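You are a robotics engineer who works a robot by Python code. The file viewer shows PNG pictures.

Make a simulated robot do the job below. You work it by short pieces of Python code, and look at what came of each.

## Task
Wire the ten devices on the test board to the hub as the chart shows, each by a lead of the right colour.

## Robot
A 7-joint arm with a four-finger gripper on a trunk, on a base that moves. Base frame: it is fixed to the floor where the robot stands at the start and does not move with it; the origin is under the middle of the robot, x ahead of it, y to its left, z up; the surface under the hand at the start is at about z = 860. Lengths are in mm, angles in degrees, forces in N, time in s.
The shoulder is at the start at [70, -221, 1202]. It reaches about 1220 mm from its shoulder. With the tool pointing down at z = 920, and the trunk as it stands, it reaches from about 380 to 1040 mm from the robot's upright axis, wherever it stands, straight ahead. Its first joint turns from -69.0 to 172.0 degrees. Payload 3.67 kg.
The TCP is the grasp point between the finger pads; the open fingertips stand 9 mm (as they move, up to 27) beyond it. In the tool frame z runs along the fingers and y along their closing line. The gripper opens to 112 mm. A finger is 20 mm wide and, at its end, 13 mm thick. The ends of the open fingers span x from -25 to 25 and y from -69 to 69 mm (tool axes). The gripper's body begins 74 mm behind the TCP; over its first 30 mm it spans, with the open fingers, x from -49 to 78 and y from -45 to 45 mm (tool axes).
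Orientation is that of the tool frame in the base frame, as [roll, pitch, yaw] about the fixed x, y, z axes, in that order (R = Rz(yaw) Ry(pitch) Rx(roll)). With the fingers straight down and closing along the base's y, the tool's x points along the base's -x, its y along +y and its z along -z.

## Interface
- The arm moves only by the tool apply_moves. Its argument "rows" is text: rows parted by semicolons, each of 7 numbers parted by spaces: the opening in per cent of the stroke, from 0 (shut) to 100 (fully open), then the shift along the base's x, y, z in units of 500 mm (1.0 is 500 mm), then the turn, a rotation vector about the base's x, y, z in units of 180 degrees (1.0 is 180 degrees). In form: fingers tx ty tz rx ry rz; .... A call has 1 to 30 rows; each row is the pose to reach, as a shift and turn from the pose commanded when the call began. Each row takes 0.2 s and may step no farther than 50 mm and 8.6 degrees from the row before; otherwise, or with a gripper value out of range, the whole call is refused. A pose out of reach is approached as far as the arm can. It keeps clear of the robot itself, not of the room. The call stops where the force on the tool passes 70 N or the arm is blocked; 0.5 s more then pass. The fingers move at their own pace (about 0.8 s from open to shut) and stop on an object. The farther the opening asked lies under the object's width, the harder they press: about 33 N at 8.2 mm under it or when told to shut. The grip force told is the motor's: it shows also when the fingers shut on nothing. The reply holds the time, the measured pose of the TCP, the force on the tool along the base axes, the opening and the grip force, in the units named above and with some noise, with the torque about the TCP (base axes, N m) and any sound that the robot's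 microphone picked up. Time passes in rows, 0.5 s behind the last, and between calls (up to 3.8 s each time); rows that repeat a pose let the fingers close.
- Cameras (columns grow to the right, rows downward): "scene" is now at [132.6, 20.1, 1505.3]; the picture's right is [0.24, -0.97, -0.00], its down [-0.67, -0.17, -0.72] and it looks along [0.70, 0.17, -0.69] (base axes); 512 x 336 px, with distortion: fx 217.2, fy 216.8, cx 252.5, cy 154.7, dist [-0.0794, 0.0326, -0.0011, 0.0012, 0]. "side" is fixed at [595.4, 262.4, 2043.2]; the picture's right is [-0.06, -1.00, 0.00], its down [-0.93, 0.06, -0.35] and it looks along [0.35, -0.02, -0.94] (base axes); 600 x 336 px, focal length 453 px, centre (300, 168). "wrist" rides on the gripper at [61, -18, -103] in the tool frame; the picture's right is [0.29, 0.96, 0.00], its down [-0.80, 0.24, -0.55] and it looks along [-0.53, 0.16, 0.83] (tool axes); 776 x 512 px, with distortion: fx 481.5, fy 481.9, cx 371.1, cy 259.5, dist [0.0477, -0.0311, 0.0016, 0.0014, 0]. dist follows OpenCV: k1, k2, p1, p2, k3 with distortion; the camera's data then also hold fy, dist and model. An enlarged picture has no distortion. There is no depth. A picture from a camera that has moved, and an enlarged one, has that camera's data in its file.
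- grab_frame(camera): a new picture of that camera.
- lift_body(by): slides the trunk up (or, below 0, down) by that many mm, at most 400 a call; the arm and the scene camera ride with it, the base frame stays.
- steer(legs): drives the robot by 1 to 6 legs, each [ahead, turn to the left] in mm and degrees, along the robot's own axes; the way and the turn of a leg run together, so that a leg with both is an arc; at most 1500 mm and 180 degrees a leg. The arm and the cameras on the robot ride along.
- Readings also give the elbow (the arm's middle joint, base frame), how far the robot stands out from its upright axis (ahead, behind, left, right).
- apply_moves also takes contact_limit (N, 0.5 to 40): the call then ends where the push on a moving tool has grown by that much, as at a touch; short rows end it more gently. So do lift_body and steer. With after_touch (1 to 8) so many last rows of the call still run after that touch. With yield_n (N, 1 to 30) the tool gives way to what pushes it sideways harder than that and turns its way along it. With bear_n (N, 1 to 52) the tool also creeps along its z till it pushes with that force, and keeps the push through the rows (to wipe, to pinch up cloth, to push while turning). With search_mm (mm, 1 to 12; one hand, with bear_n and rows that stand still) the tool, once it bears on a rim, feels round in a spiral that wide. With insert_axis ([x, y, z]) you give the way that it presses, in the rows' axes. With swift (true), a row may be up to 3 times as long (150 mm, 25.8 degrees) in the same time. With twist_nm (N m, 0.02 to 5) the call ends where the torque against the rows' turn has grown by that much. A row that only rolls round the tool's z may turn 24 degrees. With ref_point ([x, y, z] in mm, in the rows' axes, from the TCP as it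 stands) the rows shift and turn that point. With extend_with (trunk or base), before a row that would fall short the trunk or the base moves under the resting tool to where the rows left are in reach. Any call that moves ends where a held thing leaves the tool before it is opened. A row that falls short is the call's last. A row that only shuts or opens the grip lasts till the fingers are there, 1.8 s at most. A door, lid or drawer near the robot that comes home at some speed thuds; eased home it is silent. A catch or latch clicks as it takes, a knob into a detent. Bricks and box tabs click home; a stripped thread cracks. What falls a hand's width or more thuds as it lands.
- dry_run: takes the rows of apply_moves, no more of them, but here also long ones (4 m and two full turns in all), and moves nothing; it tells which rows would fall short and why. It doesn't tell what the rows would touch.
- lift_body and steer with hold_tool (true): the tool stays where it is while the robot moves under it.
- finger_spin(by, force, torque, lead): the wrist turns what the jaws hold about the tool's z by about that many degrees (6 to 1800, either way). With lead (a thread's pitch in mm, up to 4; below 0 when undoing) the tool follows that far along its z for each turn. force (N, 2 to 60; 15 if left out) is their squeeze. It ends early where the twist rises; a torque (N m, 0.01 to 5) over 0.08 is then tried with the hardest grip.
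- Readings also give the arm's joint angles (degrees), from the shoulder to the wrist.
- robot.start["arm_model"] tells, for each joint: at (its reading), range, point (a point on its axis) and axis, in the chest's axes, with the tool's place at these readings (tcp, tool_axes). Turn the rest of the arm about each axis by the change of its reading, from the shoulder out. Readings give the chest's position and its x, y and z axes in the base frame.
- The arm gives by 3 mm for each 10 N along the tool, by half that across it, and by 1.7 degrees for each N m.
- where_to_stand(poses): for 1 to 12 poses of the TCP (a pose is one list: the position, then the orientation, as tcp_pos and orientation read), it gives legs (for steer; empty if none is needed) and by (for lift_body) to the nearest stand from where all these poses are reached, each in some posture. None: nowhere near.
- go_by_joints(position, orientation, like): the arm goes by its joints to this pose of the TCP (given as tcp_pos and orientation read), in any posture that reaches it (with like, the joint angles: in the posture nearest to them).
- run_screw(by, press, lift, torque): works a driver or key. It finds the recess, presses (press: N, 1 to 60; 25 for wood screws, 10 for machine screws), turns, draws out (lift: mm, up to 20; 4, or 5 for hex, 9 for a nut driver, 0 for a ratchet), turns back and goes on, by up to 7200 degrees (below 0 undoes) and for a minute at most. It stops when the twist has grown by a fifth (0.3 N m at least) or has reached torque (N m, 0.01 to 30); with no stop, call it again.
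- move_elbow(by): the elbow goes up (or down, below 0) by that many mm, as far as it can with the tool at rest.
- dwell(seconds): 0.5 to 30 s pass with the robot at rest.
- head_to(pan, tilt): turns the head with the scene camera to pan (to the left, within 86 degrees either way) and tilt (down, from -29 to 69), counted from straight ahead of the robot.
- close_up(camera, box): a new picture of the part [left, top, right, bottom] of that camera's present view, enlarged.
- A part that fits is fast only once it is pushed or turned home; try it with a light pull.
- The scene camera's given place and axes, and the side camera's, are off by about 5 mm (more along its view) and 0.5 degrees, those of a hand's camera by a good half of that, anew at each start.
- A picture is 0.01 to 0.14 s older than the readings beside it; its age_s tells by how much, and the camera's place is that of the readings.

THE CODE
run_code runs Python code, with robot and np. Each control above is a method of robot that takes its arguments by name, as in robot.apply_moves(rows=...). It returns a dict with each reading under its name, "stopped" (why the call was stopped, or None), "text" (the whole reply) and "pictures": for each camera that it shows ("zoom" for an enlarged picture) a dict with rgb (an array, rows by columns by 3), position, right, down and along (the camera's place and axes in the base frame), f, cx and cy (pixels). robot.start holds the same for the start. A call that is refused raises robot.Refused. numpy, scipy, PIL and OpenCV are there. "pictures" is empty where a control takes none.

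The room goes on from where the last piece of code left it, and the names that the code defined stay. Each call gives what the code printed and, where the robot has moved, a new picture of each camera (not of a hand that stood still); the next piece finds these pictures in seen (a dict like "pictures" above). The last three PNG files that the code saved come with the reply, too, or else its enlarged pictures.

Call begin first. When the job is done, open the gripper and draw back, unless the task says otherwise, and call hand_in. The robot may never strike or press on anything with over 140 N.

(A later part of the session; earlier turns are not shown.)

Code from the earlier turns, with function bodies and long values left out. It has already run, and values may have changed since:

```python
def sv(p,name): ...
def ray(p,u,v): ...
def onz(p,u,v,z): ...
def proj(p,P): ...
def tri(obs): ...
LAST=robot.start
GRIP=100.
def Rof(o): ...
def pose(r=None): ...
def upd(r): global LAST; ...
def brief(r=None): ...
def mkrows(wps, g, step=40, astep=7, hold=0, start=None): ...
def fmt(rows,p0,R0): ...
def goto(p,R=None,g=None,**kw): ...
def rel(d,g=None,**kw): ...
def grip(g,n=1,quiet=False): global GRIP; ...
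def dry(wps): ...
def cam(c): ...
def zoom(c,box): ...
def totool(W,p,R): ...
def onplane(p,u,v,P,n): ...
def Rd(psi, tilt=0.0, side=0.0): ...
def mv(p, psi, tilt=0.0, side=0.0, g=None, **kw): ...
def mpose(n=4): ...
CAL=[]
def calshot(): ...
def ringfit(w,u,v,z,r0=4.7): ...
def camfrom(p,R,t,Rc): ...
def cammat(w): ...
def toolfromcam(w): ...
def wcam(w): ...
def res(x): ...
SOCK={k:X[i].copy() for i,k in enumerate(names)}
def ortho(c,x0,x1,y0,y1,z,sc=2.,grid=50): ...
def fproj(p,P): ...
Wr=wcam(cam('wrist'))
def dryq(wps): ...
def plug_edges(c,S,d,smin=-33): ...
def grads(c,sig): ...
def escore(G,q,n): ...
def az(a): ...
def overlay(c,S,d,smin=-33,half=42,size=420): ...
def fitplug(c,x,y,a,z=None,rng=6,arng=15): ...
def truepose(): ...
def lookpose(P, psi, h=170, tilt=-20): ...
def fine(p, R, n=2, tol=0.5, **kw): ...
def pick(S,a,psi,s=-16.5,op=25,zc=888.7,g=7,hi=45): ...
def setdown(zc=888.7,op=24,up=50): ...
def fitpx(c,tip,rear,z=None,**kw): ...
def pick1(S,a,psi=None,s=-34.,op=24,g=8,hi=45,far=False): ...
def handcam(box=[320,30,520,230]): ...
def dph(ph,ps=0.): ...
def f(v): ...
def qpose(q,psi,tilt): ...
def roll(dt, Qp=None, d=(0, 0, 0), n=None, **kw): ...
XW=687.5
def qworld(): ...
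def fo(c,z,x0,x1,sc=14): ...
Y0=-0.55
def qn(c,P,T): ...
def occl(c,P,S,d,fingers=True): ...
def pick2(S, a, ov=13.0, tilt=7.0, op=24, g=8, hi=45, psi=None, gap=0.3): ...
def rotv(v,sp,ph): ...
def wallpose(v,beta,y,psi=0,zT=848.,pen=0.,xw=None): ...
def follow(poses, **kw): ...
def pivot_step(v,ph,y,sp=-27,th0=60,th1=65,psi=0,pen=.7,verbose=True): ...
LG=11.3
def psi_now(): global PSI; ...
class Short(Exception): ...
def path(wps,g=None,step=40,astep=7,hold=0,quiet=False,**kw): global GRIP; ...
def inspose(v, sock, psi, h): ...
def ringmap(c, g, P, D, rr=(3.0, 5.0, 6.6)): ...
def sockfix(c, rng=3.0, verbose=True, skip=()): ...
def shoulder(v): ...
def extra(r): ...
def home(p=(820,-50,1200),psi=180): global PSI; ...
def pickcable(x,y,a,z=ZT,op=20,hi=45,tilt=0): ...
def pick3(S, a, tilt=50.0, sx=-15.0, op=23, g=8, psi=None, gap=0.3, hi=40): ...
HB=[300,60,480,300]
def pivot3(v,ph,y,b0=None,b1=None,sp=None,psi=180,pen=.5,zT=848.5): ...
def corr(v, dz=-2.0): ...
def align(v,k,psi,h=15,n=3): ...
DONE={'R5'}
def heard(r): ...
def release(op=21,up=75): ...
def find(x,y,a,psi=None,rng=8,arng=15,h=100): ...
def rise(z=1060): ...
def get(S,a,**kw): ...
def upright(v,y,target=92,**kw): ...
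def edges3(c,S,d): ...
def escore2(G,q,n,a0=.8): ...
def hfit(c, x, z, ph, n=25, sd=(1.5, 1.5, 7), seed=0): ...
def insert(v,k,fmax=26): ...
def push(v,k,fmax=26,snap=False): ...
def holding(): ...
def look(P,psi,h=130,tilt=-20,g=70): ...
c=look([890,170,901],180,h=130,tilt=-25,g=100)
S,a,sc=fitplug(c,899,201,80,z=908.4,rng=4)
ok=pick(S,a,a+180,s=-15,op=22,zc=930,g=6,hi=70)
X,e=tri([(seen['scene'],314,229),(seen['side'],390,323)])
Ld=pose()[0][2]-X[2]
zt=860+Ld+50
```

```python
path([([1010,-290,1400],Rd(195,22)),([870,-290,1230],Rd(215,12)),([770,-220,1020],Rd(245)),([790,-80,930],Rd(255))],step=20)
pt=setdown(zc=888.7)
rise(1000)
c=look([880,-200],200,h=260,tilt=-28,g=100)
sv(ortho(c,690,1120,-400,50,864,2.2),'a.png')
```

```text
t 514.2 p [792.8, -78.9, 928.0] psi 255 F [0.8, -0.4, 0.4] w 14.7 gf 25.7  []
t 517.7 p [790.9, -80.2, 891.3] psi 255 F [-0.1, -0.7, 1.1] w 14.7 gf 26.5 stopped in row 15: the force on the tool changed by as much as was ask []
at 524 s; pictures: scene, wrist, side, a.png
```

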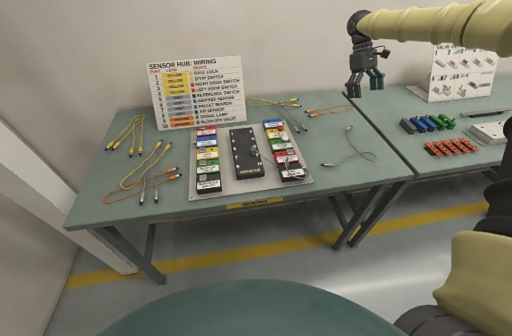

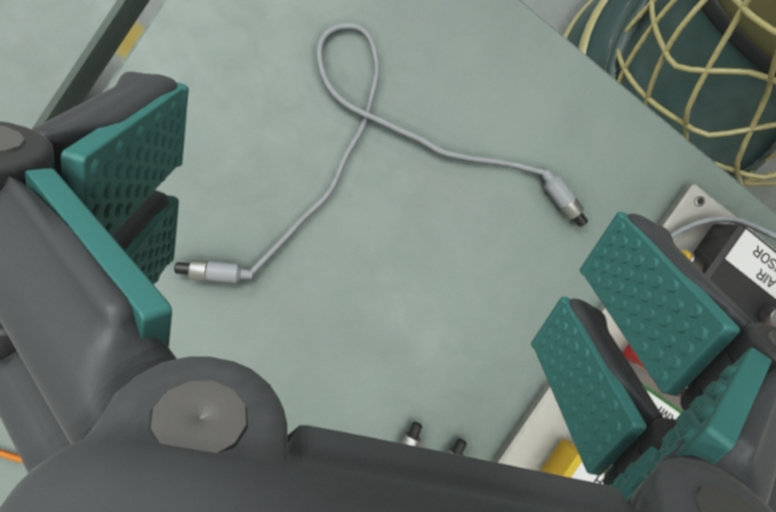

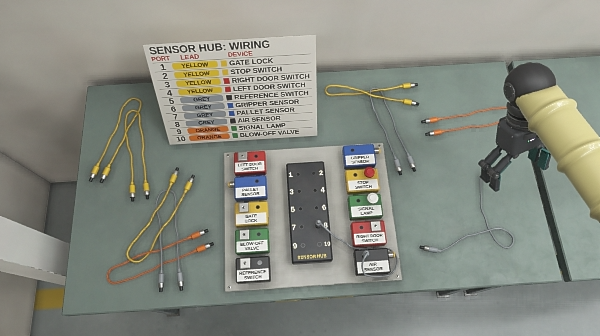

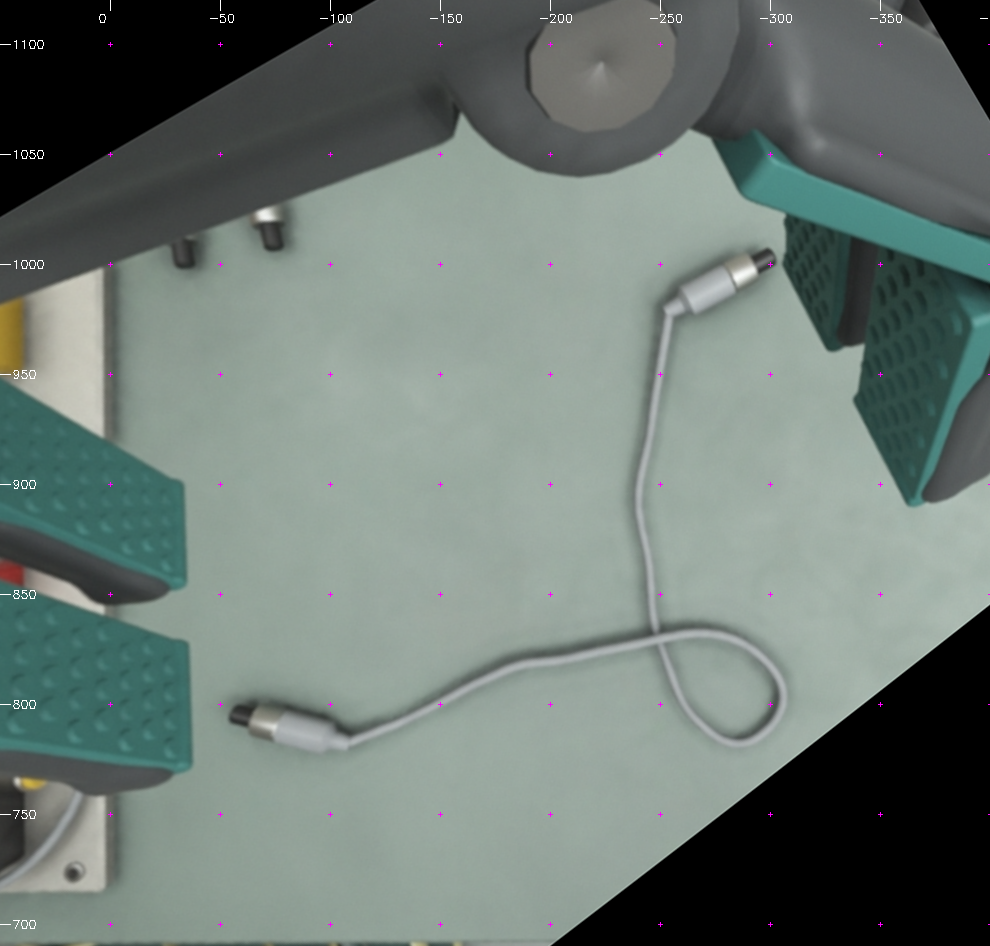

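```python
def upright(v,y,target=94,**kw):
    ims=[]
    for i in range(2):
        if v[2]<target+8: break
        v,im=pivot3(v,target,y,**kw); ims.append(im[:,250:650])
        if not(5<v[0]<25 and 34<v[1]<50): print('ODD POSE'); break
    grip(4,2,True); rel([0,0,70],step=20,quiet=True)
    v,im=hfit(handcam(HB),*v,n=15,sd=(1.,1.5,3)); ims.append(im[:,250:650])
    return v,np.hstack(ims)
def pivot3(v,ph,y,b0=None,b1=None,sp=None,psi=180,pen=.5,zT=848.5):
    sp=-(v[1]-25.5)/np.sin(np.radians(v[2])) if sp is None else sp
    b0=max(-5,110-v[2]) if b0 is None else b0; b1=max(-5,110-ph) if b1 is None else b1
    p,R=wallpose(v,b0,y,psi,zT)
    if np.linalg.norm(pose()[0]-p)>35:
        mv(p+[-10,0,45],psi,b0,step=25,quiet=True)
    goto(p+[-8,0,14],R,step=12,quiet=True); r=goto(p+[-6,0,0],R,step=5,quiet=True,hold=1,contact_limit=6)
    if r['stopped']: raise RuntimeError('touched on the way to the face')
    if abs(GRIP-LG)>.1: grip(LG,3,True)
    n=max(1,int(np.ceil(abs(ph-v[2])/3))); ps=[wallpose(v,b0,y,psi,zT)]
    for i in range(1,n+1):
        f=i/n; ps.append(wallpose(rotv(v,sp,v[2]+(ph-v[2])*f),b0+(b1-b0)*f**1.5,y,psi,zT,pen=pen))
    r=follow(ps,step=3,hold=1,quiet=True); print('F',r['force'],r['gripper_width'],r['gripper_force'])
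    rel([-6,0,0],step=4,quiet=True); rel([0,0,20],step=10,quiet=True)
    w=rotv(v,sp,ph); v2,im=hfit(handcam(HB),*w,n=25,sd=(1.5,1.5,6)); print('wanted',w,'got',v2)
    return v2,im
c,S,a=find(794,-64,78,psi=240); i0=overlay(c,S,az(a),size=513)
v,i1=get(S,a)
v,i2=upright(v,-70)
sv(np.hstack([i0,i1[:,250:650],i2]),'a.png')
```

```text
plug [795.5  -66.94 867.2 ] 75.3 1.34
at grip [0.23 1.83 0.1 ] True shoulder in hand [ 7.45 -0.67 37.14]
t 534.5 p [790.6, -90.9, 896.5] o [-180.0, 50.3, -104.6] F [-0.6, 0.1, 0.8] T [0.01, 0.08, -0.01] w 15.0 gf 19.2 stop None
hand fit [(0.53, [5.3, 39.5, 129.4]), (0.53, [5.3, 39.5, 129.4]), (0.53, [5.3, 39.4, 129.4])]
expected [  7.45  37.14 130.  ] fit [  5.25  39.48 129.44]
F [-0.7, 0.1, 0.4] 14.5 5.1
hand fit [(0.48, [15.9, 44.5, 95.7]), (0.48, [15.9, 44.6, 95.6]), (0.48, [15.9, 44.5, 95.7])]
wanted [15.49 43.56 94.  ] got [15.91 44.52 95.65]
hand fit [(0.5, [15.9, 45.2, 95.4]), (0.5, [15.9, 45.2, 95.4]), (0.5, [15.9, 45.2, 95.4])]
at 552 s; pictures: scene, wrist, side, a.png
```

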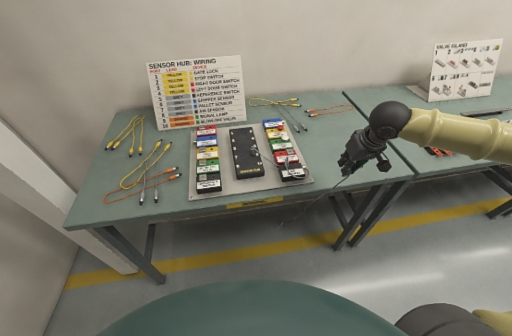

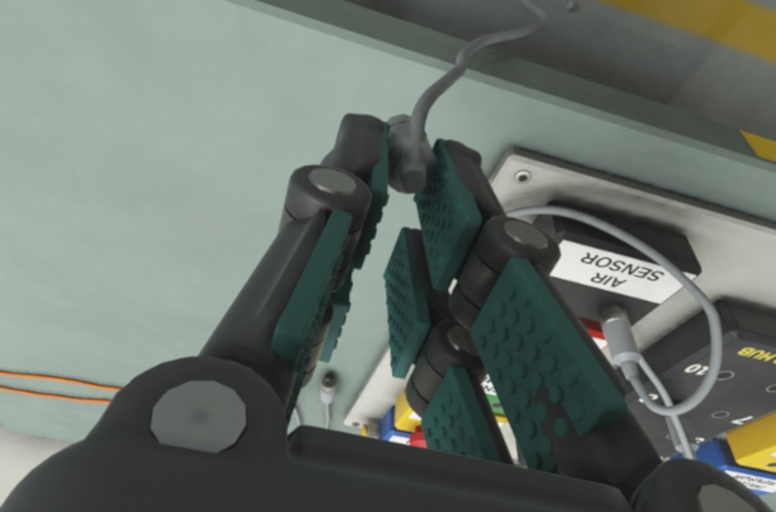

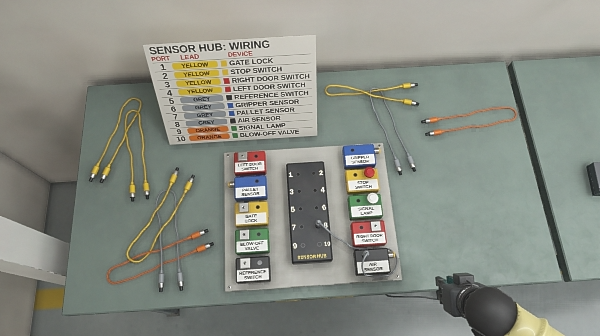

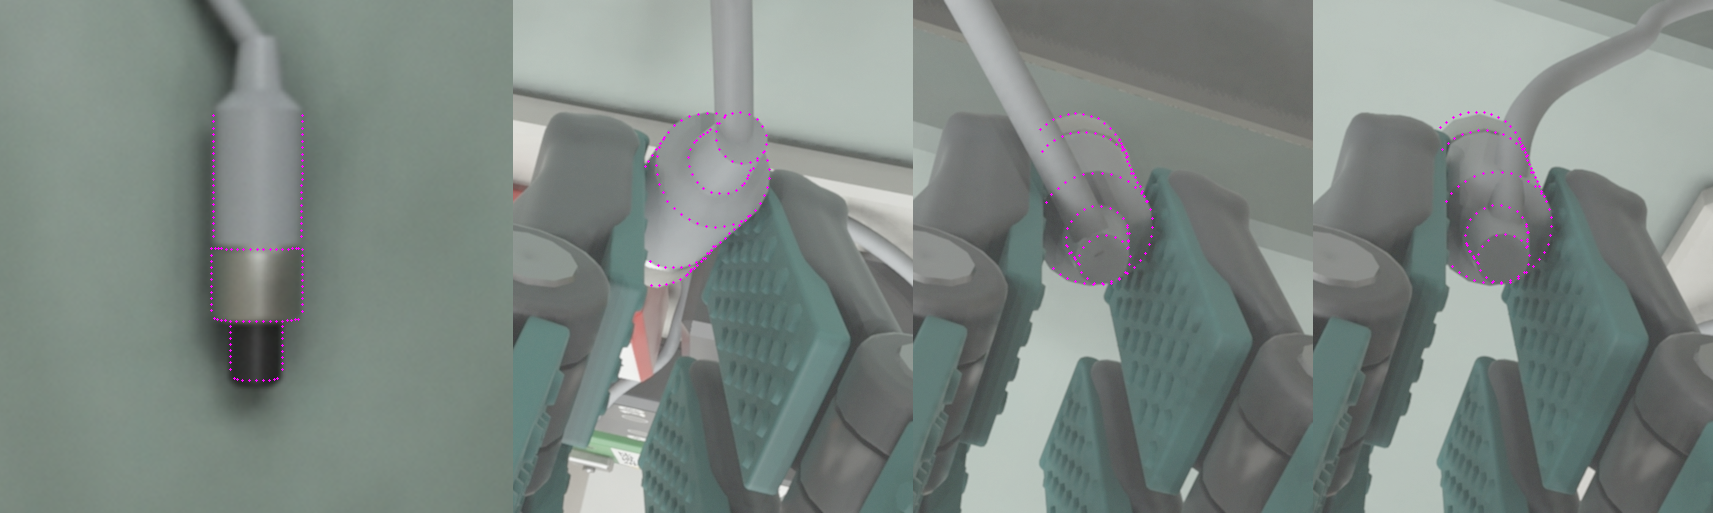

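```python
path([([645,-100,1100],Rd(180,16)),([640,-130,1400],Rd(180,22)),([680,-160,1490],Rd(180,25))],step=18)
path([([960,-230,1490],Rd(195,25))],step=14,hold=5)
sv(zoom('side',[400,90,600,300]),'a.png')
```

```text
t 562.9 p [681.6, -163.4, 1489.3] psi 180 F [-0.5, -1.0, -0.6] w 14.5 gf 32.9  []
t 568.4 p [959.7, -226.8, 1491.0] psi 195 F [0.2, 0.5, -0.5] w 14.5 gf 32.3  []
at 569 s; pictures: scene, wrist, side, a.png
```

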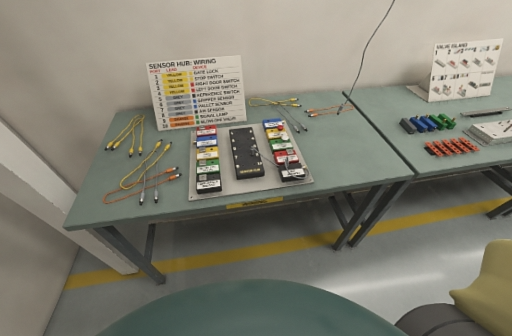

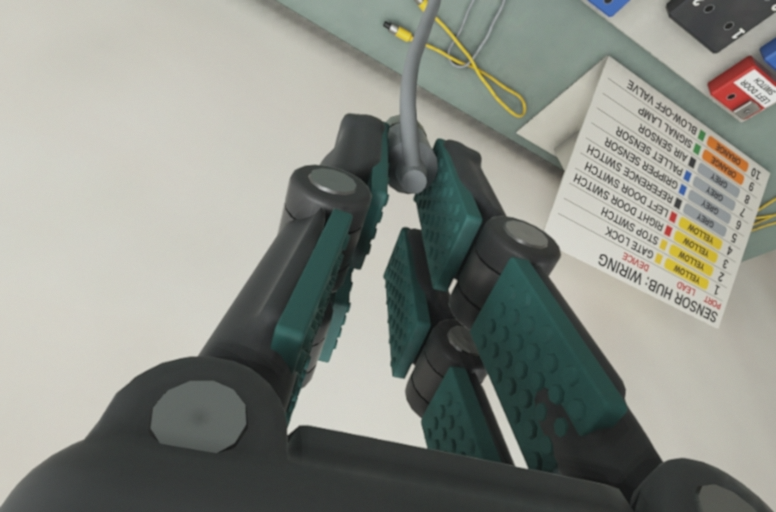

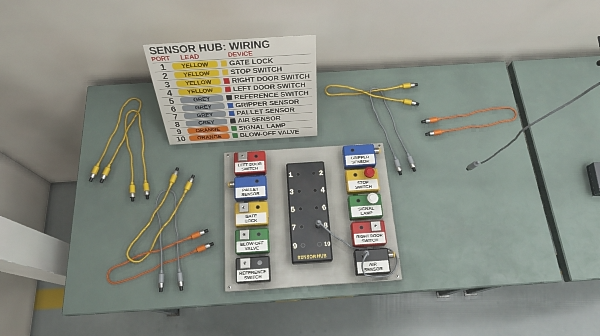

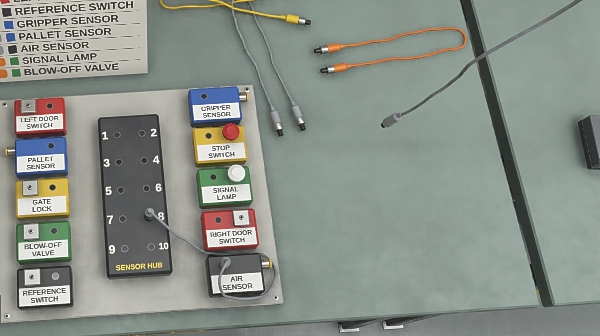

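```python
def insert(v,k,fmax=26):
    h=lambda: (shoulder(v)-SOCK[k])
    r=rel([0,0,-(h()[2]+1)],step=1.3,contact_limit=5,quiet=True); d=h(); print('first stop',d,r['force'],heard(r))
    snap=any('snap' in s for s in heard(r))
    if d[2]>12.5: print('on something'); return False
    if d[2]>6.3:
        r=upd(robot.apply_moves(rows='; '.join(['%.2f 0 0 0 0 0 0'%GRIP]*5),bear_n=9,search_mm=3,insert_axis=[0,0,-1])); d2=h()
        print('search',extra(r),r['force'],d2); snap|=any('snap' in s for s in heard(r))
        if d2[2]>6.5 and d[2]-d2[2]<2: return False
    return push(v,k,fmax,snap)
p,R=inspose(v,SOCK['h6'],270,70)
path([([950,-225,1420],Rd(205,20)),([930,-70,1330],Rd(230,10)),([915,100,1190],Rd(255,0)),(p,R)],step=20)
v,im3=hfit(handcam(HB),*v,n=15,sd=(1,1.5,3)); sv(im3,'a.png')
vc=corr(v,-1.5); align(vc,'h6',270)
if insert(vc,'h6'): release()
sv(zoom('scene',[225,105,365,210]),'b.png')
```

```text
t 580.9 p [909.3, 229.1, 1017.4] psi 270 F [-0.4, 0.3, 0.1] w 14.5 gf 32.5  []
hand fit [(0.56, [16.0, 44.6, 95.5]), (0.56, [15.9, 44.6, 95.6]), (0.56, [15.9, 44.6, 95.6])]
{'h1': ([0.0, 0.2], 63), 'h2': ([0.0, 0.2], 72), 'h3': ([-0.3, 0.2], 47), 'h4': ([-0.1, 0.2], 51), 'h9': ([-0.7, 0.2], 51), 'h10': ([-0.7, 0.2], 50)}
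align err [0.49 0.25 0.1 ] tilt err [-0.04 -0.15 -0.18]
t 588.0 p [910.6, 227.4, 948.3] psi 270 F [-1.0, 0.5, 0.5] w 14.5 gf 32.9 stopped in row 11: the force on the tool changed by as much as was ask []
first stop [-0.05  1.14  5.29] [-1.0, 0.5, 0.5] []
push [1.6, 4.9, 6.6, 7.6, 9.0, 11.0, 9.1, (10.3, 'heard: snap'), 9.0, 13.7, 15.7, 16.8] [-0.8, -2.6, 16.8] [-1.02  1.33  0.32]
pull [5.7, 5.6, 2.1, 3.4, 1.1, -2.2] [-0.27  1.76  0.36]
at 604 s; pictures: scene, wrist, side, a.png, b.png
```

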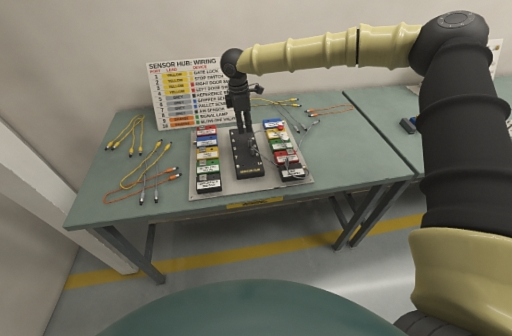

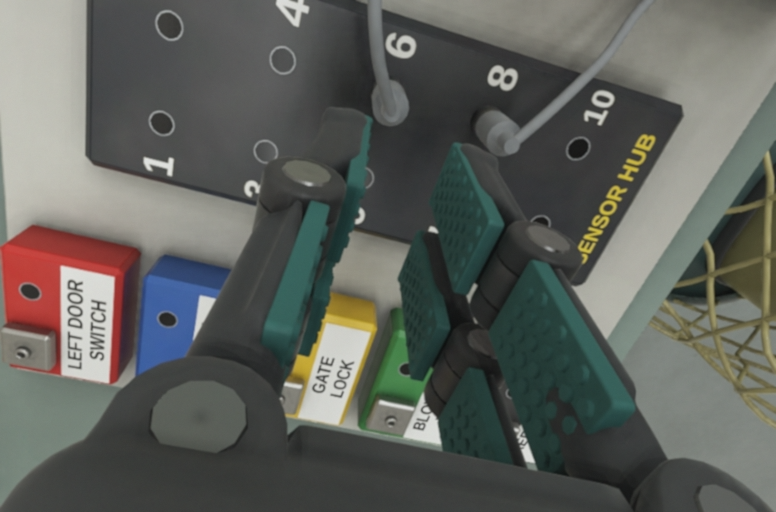

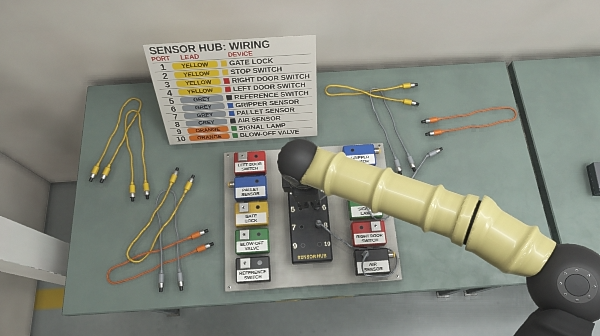

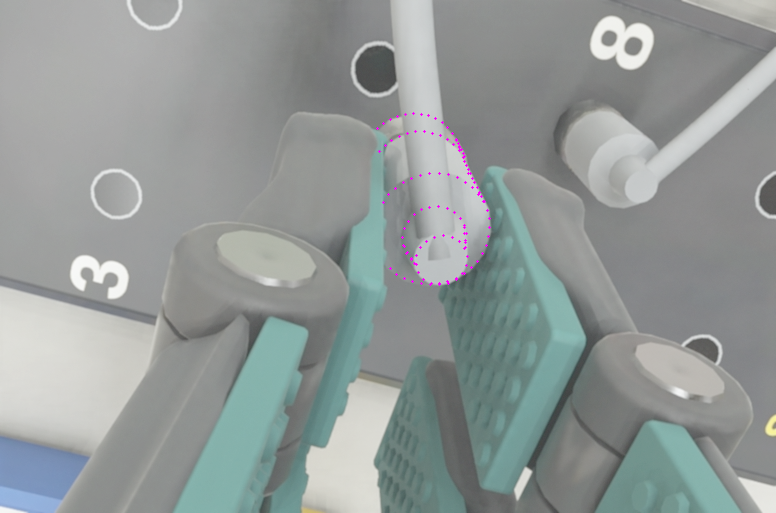

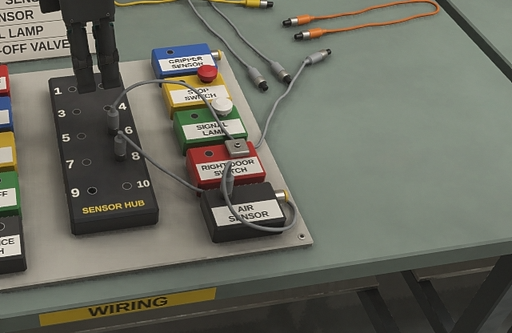

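```python
def boxpts(x,y,z,s=8):
    g=np.meshgrid(*[np.linspace(a,b,int((b-a)/s)+2) for a,b in (x,y,z)],indexing='ij'); return np.stack(g,-1).reshape(-1,3)
_c=np.array([(48*np.cos(t),48*np.sin(t),z) for t in np.linspace(0,6.28,24) for z in np.arange(-275,-149,12)])
HAND=dict(fing=np.vstack([boxpts((-25,25),(-25,25),(-20,22),5),boxpts((-27,27),(-34,34),(-74,-20))]),body=np.vstack([boxpts((-49,72),(-45,45),(-104,-76)),boxpts((-60,45),(-47,47),(-150,-104)),boxpts((45,100),(-50,2),(-145,-92)),_c]))
def hmap(x,y):
    h=np.where((x>687)&(x<1350),860.,0); h=np.where((x>721)&(x<1098)&(y>5)&(y<450),866,h); h=np.where((x>770)&(x<1040)&(y>171)&(y<284),901,h)
    for k,P in SOCK.items():
        if k[0]!='h':
            sg=1 if k[0]=='L' else -1; u=(y-P[1])*sg
            h=np.where((x>P[0]-47)&(x<P[0]+15)&(u>-26)&(u<63),901,h)
            if k in ('R1','R5','L2'): h=np.where((abs(x-P[0]+3)<9)&(u>=63)&(u<80),892,h)
            else: h=np.where((abs(x-P[0])<14)&(u>22)&(u<52),922 if k in('R2','R3') else 912,h)
        if k in DONE: h=np.where(np.hypot(x-P[0],y-P[1])<10,946,h)
    ch=np.clip((x-1130)*1.85,0,275); h=np.where((x>1130)&(x<1350)&(y>180)&(y<615),860+ch+5,h)
    return np.where(x>1380,3000,h)
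def clear(p,R):
    o={}
    for k,P in HAND.items():
        W=P@R.T+p; d=W[:,2]-hmap(W[:,0],W[:,1]); i=d.argmin(); o[k]=(round(float(d[i]),1),np.round(W[i]).tolist())
    return o
def pickpose(S,a,tilt=50.,sx=-15.,gap=.3):
    R=Rd((a+180)%360,tilt); C=S+(sx-6.9/np.tan(np.radians(tilt)))*az(a); C[2]=S[2]-7.2+gap
    return C-R@np.array([24.8,Y0,27.]),R
rise(1080)
c=look([1030,-110],180,h=150,tilt=-25,g=100); print(LAST['elbow'],LAST['joint angles'])
sv(ortho(c,860,1180,-260,130,866,2.5),'a.png')
```

```text
[659.5, -147.2, 1281.6] [103.3, 30.2, 53.6, 45.1, -57.6, -103.3, 6.5]
at 609 s; pictures: scene, wrist, side, a.png
```

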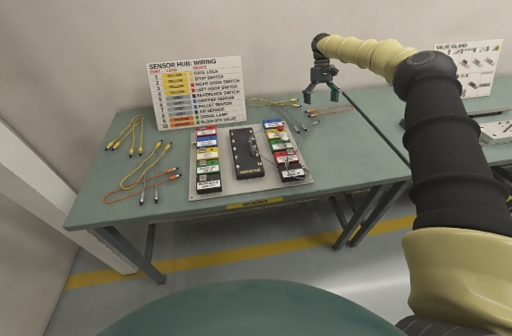

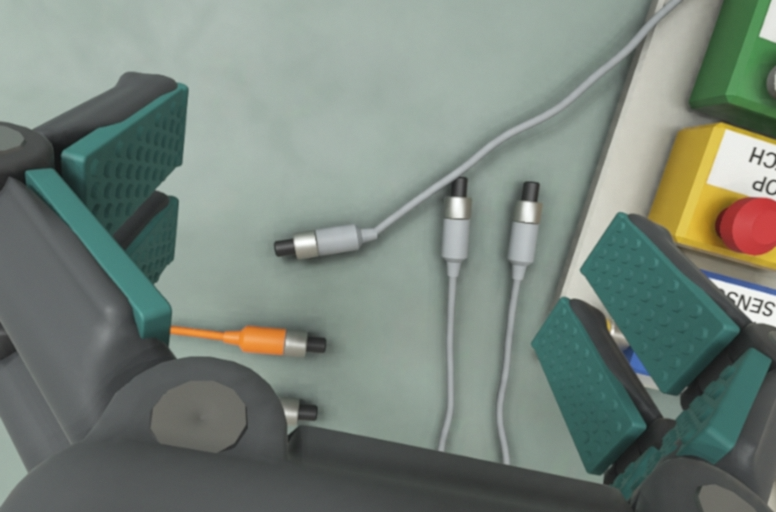

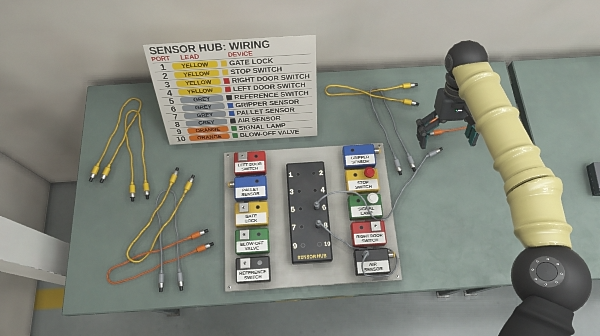

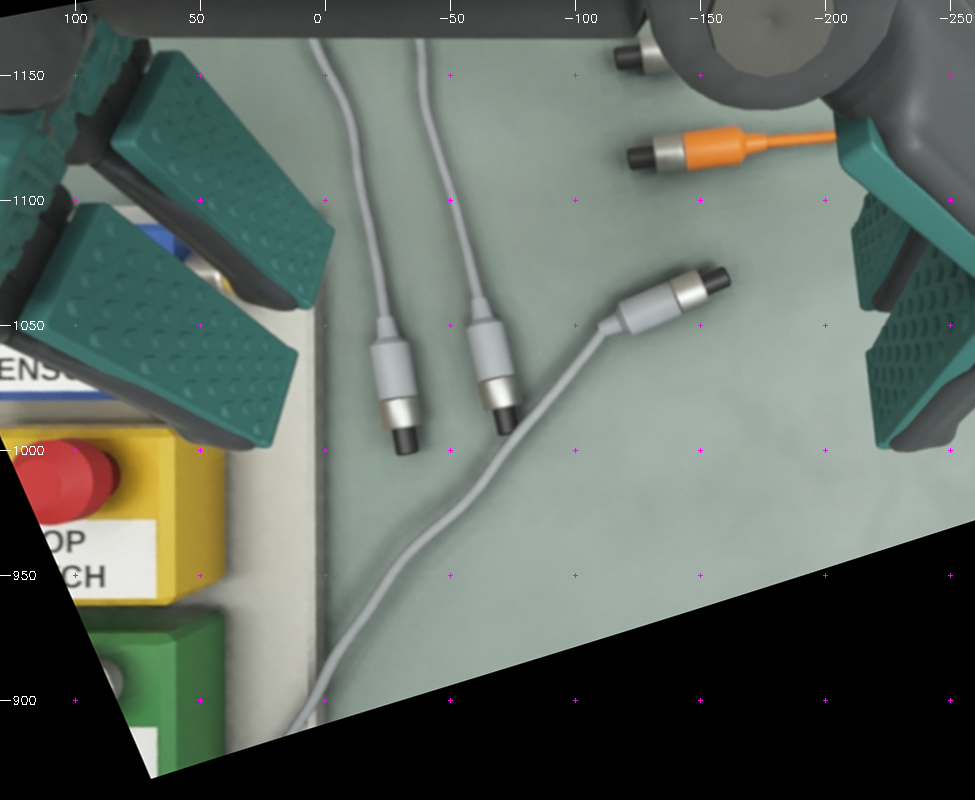

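```python
S,a,sc=fitplug(c,1066,-152,-68,rng=4); print(S,a,sc)
for t in (50,42,35): print(t,clear(*pickpose(S,a,t)))
i1=ortho(wcam(CAL[5][0]),740,1100,0,140,901,3,20); i2=ortho(wcam(CAL[11][0]),740,1100,320,460,901,3,20); i3=ortho(Wr,740,1100,0,140,866,3,20)
sv(np.hstack([i2,i1,i3]),'a.png')
```

```text
[1065.61 -151.39  867.2 ] -67.16404470967484 1.7415140214914455
50 {'fing': (3.4, [1033.0, -138.0, 863.0]), 'body': (12.3, [990.0, 35.0, 913.0])}
42 {'fing': (3.9, [1033.0, -137.0, 864.0]), 'body': (38.4, [959.0, -25.0, 898.0])}
35 {'fing': (4.3, [1032.0, -135.0, 864.0]), 'body': (54.6, [960.0, -28.0, 915.0])}
at 609 s; pictures: a.png
```

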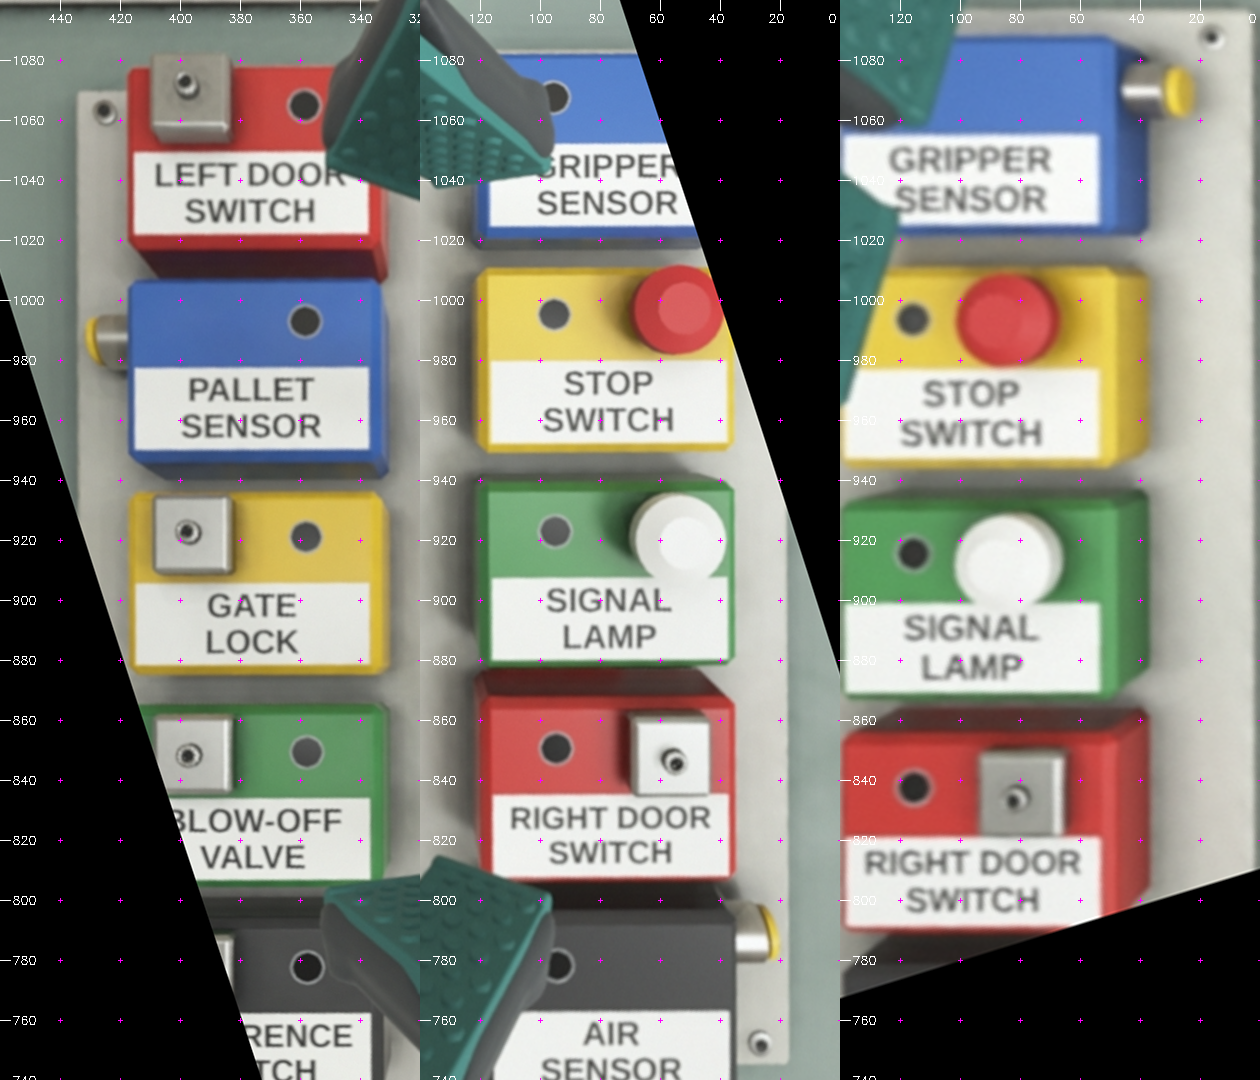

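```python
WALLS=dict(R=(1043.,36.5,901.,90.),L=(968.,418.,901.,270.))
def wallof(w): return WALLS[w] if isinstance(w,str) else (XW,float(w),860.,0.)
def wpose(v,beta,w,pen=0.,dz=-11.5):
    x,y,z,wd=wallof(w); R=Rd((wd+180)%360,beta); T=np.array([v[0],Y0,v[1]])+9.3*dph(v[2]); th=np.radians(beta+v[2])
    return np.array([x,y,z+dz])+(pen-4.3*np.sin(th))*az(wd)-R@T,R
def pivot3(v,ph,w,pen=.5,dz=-11.5):
    x,y,z,wd=wallof(w); n_=az(wd); psi=(wd+180)%360; up=np.array([0,0,1.])
    sp=-(v[1]-25.5)/np.sin(np.radians(v[2]))
    b0=max(-5,110-v[2]); b1=max(-5,110-ph)
    p,R=wpose(v,b0,w,dz=dz); low=(p+R@np.array([-25,0,27.]))[2]-z
    if low<2.5: dz+=min(2.5-low,2.); p,R=wpose(v,b0,w,dz=dz)
    if np.linalg.norm(pose()[0]-p)>35: mv(p-10*n_+50*up,psi,b0,step=25,quiet=True)
    goto(p-8*n_+16*up,R,step=12,quiet=True); r=follow([(p-6*n_,R)],step=4,quiet=True,hold=1,contact_limit=6)
    if r['stopped']: raise RuntimeError('touched on the way to the face')
    if abs(GRIP-LG)>.1: grip(LG,3,True)
    n=max(1,int(np.ceil(abs(ph-v[2])/3))); ps=[(p,R)]
    for i in range(1,n+1):
        f=i/n; ps.append(wpose(rotv(v,sp,v[2]+(ph-v[2])*f),b0+(b1-b0)*f**1.5,w,pen=pen,dz=dz))
    r=follow(ps,step=3,hold=1,quiet=True); print('F',r['force'],r['gripper_width'],r['gripper_force'])
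    rel(-6*n_,step=4,quiet=True); rel([0,0,20],step=10,quiet=True)
    u=rotv(v,sp,ph); v2,im=hfit(handcam(HB),*u,n=25,sd=(1.5,1.5,6)); print('wanted',u,'got',v2)
    return v2,im
v,i1=get(S,a,tilt=42)
rel([0,0,40],step=20,quiet=True)
mv([1050,-60,1000],270,0,step=25,quiet=True)
v,i2=upright(v,'R')
sv(np.hstack([i1[:,250:650],i2]),'a.png')
```

```text
at grip [-0.26 -0.15  1.32] False shoulder in hand [ 4.27 -0.38 37.99]
t 618.1 p [1055.8, -129.8, 896.6] o [-179.9, 42.1, 113.2] F [0.3, 0.0, 1.9] T [-0.01, 0.0, -0.02] w 14.7 gf 18.3 stop None
hand fit [(0.53, [2.5, 37.5, 137.4]), (0.53, [2.2, 37.8, 137.9]), (0.53, [2.2, 37.8, 137.9])]
expected [  4.27  37.99 138.  ] fit [  2.49  37.46 137.37]
F [-0.4, -1.3, -0.5] 14.7 5.0
hand fit [(0.55, [17.8, 45.1, 86.5]), (0.55, [17.8, 45.0, 86.5]), (0.55, [17.8, 45.1, 86.5])]
wanted [14.26 43.12 94.  ] got [17.82 45.06 86.5 ]
hand fit [(0.53, [17.1, 45.0, 87.4]), (0.52, [17.1, 45.0, 87.4]), (0.52, [17.1, 45.0, 87.4])]
at 638 s; pictures: scene, wrist, side, a.png
```

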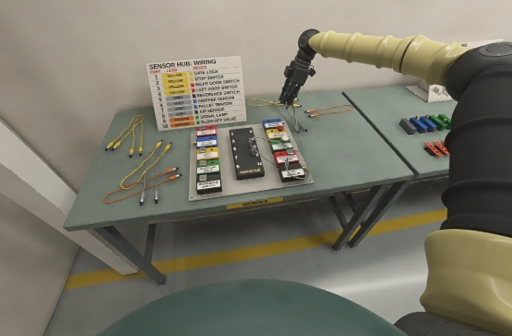

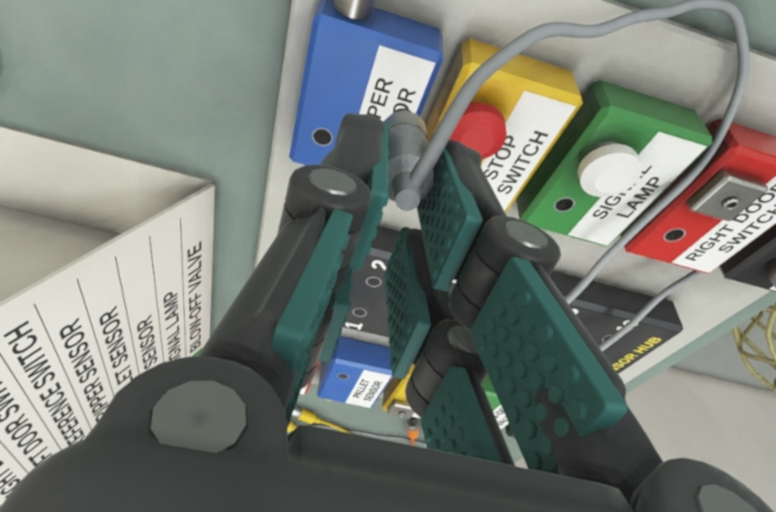

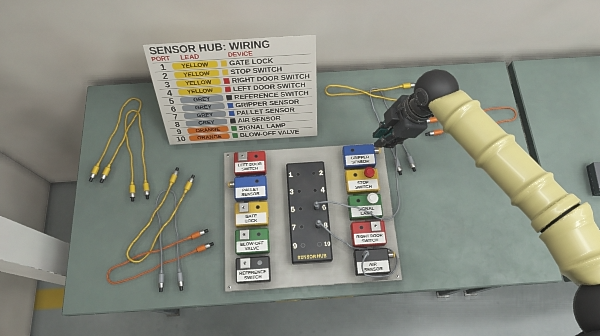

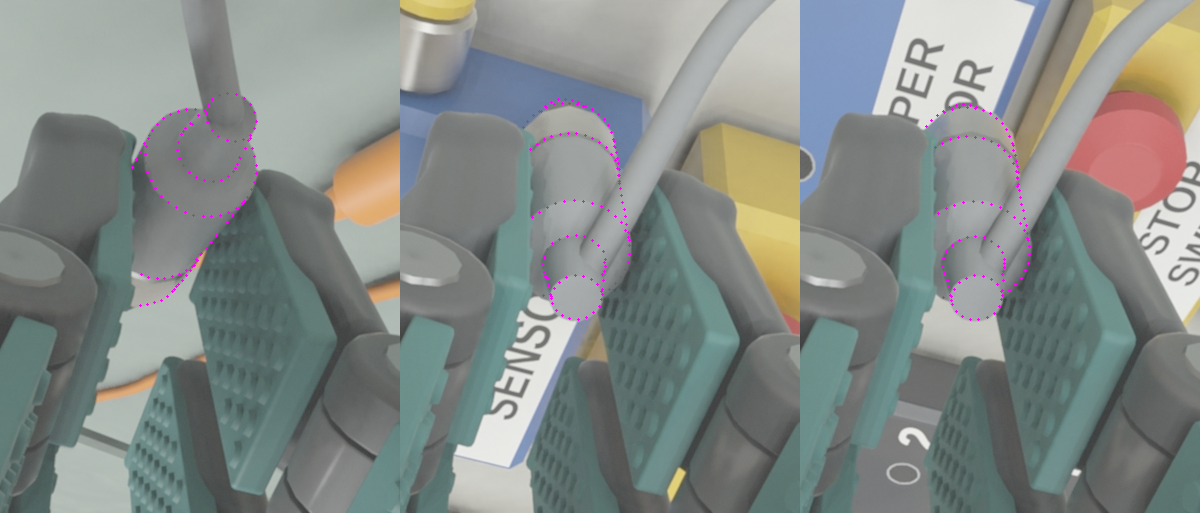

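```python
def over(v,k,psi,via=(),h=65):
    p,R=inspose(v,SOCK[k],psi,h); print('clear',clear(*inspose(v,SOCK[k],psi,0)))
    for w in via: mv(w[:3],w[3],w[4] if len(w)>4 else 90-v[2],step=22,quiet=True)
    mv(p,psi,90-v[2],step=20,quiet=True,hold=1)
    v,im=hfit(handcam(HB),*v,n=15,sd=(1,1.5,3)); return v,im
def put(v,k,psi,rel_=True):
    vc=corr(v,-1.3); align(vc,k,psi); ok=insert(vc,k)
    if ok and rel_: release()
    print(k,'seated' if ok else 'NOT SEATED'); return ok
def boardpic(name='b.png',box=[185,105,335,205]): sv(zoom('scene',box),name)
v,im=over(v,'R1',270); sv(im,'a.png')
put(v,'R1',270)
boardpic(box=[225,105,365,210])
```

```text
clear {'fing': (22.7, [1077.0, 87.0, 924.0]), 'body': (118.5, [1081.0, 36.0, 1019.0])}
hand fit [(0.51, [17.8, 45.1, 86.5]), (0.51, [17.8, 45.1, 86.5]), (0.51, [17.8, 45.1, 86.5])]
{'R2': ([-0.3, 0.0], 38), 'R3': ([-0.1, 0.2], 28)}
align err [-0.2  -0.27 -0.6 ] tilt err [-0.26  0.39 -0.04]
t 646.5 p [1068.1, 112.6, 951.6] psi 270 F [-1.2, -2.4, -0.2] w 14.5 gf 32.4 stopped in row 10: the force on the tool changed by as much as was ask []
first stop [-0.3   1.23  5.27] [-1.2, -2.4, -0.2] []
push [0.1, 3.4, 5.6, 6.4, 7.8, 7.8, 9.3, 10.8, 11.6, (9.5, 'heard: snap'), 9.9, 13.1, 14.2, 16.0, 16.7] [-2.3, -4.0, 16.7] [-0.06  0.56 -0.05]
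pull [8.4, 8.0, 6.4, 5.4, 3.4, 3.0, 2.4, 1.3, -0.1] [-0.16  0.57 -0.27]
R1 NOT SEATED
at 660 s; pictures: scene, wrist, side, a.png, b.png
```

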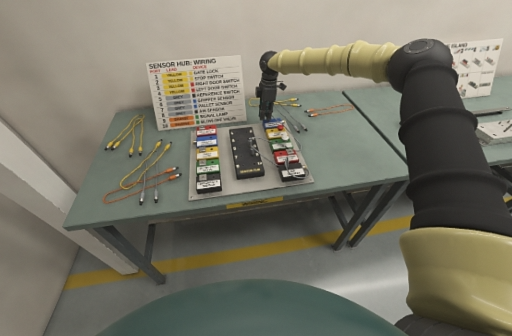

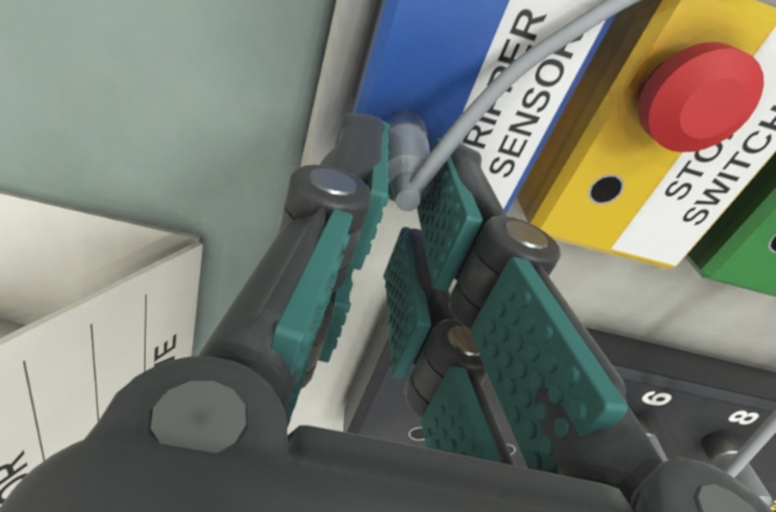

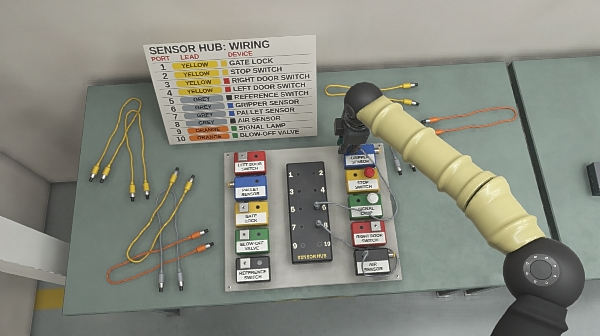

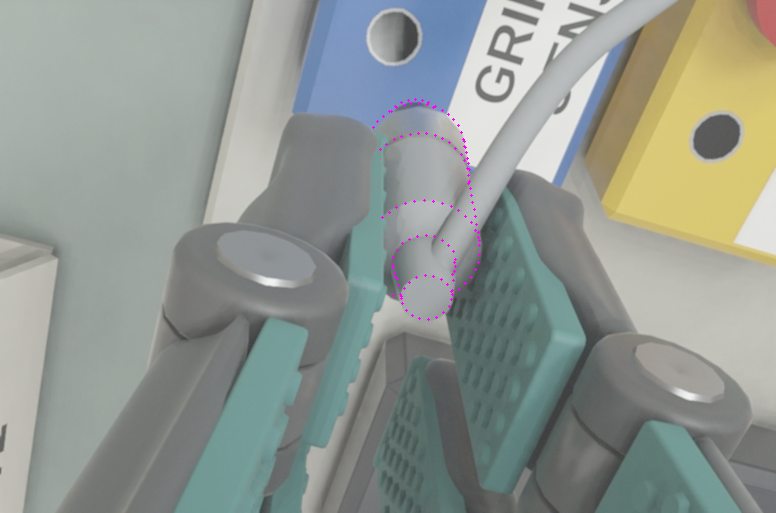

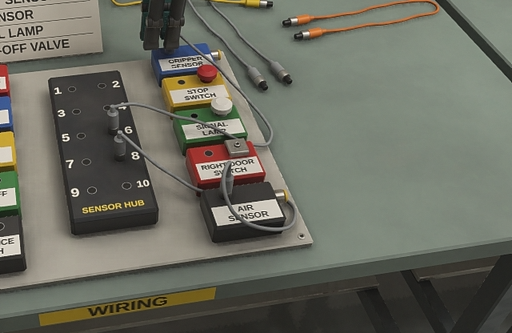

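```python
def pulltest(v,k):
    log=[]
    for i in range(14):
        r=rel([0,0,1.],hold=1,quiet=True); log.append(r['force'][2])
        if heard(r): print(heard(r))
        if r['force'][2]<-2.2: break
    d=shoulder(v)-SOCK[k]; print('pull',log,d); ok=r['force'][2]<-2.2 and d[2]<3
    rel([0,0,-1],hold=1,quiet=True)
    if ok: DONE.add(k)
    return ok
def push(v,k,fmax=26,snap=False):
    h=lambda: (shoulder(v)-SOCK[k]); log=[]
    for i in range(20):
        r=rel([0,0,-1.4],hold=1,quiet=True); log.append((r['force'][2],heard(r))); snap|=any('snap' in s for s in heard(r))
        if r['force'][2]>fmax or (snap and r['force'][2]>15): break
    print('push',[(f,*s) if s else f for f,s in log],r['force'],h())
    f=r['force'][2]; r=rel([0,0,f*.28],step=1.5,hold=1,quiet=True)
    return snap and pulltest(v,k)
if pulltest(corr(v,-1.3),'R1'): release()
rise(1100)
def survey(x=950,y=60,h=230,box=None,name='a.png',z=895,psi=180):
    c=look([x,y,890],psi,h=h,tilt=-28,g=100); b=box or (x-200,x+190,y-230,y+230); sv(ortho(c,*b,z,2.4),name); return c
if not holding(): c=survey(960,60)
```

```text
pull [0.3, -0.6, -2.4] [-0.6   1.33 -0.64]
at 672 s; pictures: scene, wrist, side, a.png
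```

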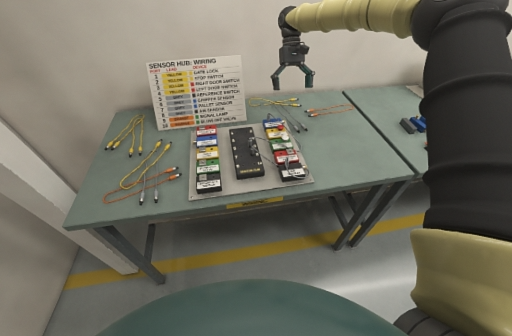

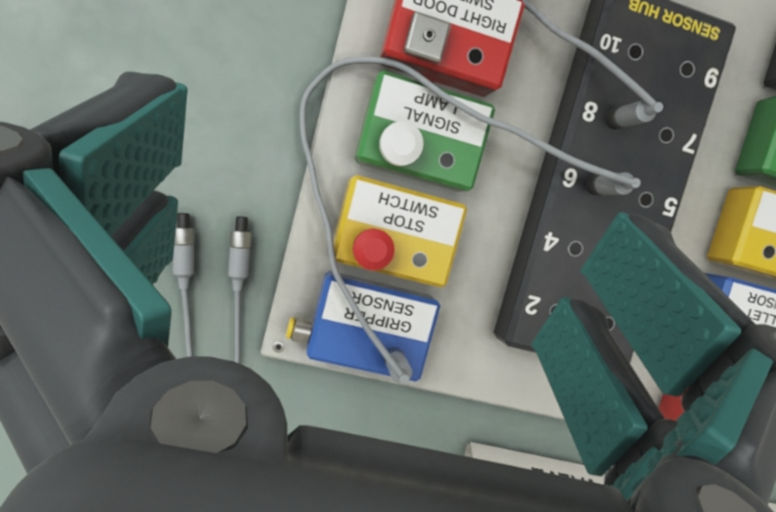

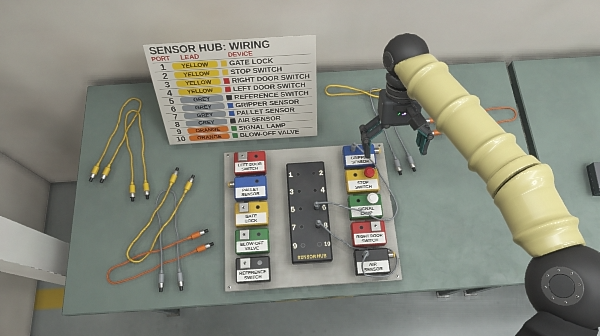

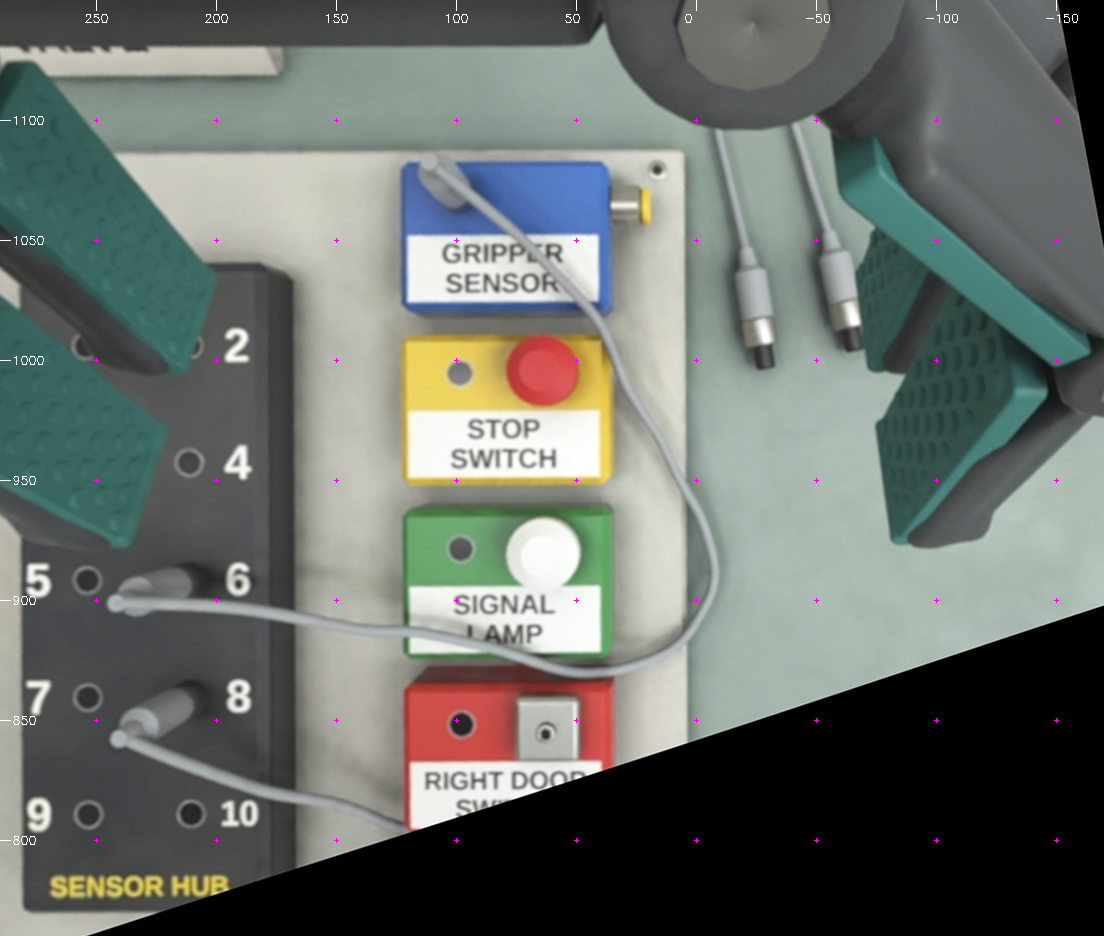

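```python
print(upd(robot.move_elbow(by=200))['elbow'])
c,S,a=find(1017,-70,190,psi=190); i0=overlay(c,S,az(a)); sv(i0,'a.png')
ok=pick(S,a,a,s=-16.5,op=23,g=7)
if ok:
    rel([0,0,20],step=10,quiet=True)
    path([([930,-90,915],Rd(185)),([850,-130,915],Rd(160)),([830,-110,915],Rd(100))],step=20)
    pt=setdown(); rise(1000)
    c=survey(960,-80,h=260,z=865,name='b.png')
```

```text
[637.9, 27.3, 1483.6]
plug [1015.96  -72.37  867.2 ] 193.2 1.6
t 682.2 p [1035.7, -69.1, 888.6] o [179.7, 0.2, -166.8] F [0.8, -0.8, 1.4] T [-0.01, -0.04, 0.01] w 14.9 gf 26.0 stop None
t 687.5 p [831.2, -110.1, 916.2] psi 100 F [0.9, 0.0, -1.0] w 14.9 gf 19.4  []
t 690.4 p [830.5, -110.6, 888.5] psi 100 F [-0.6, -0.9, 0.7] w 14.9 gf 20.3 stopped in row 11: the force on the tool changed by as much as was ask []
at 698 s; pictures: scene, wrist, side, a.png, b.png
```

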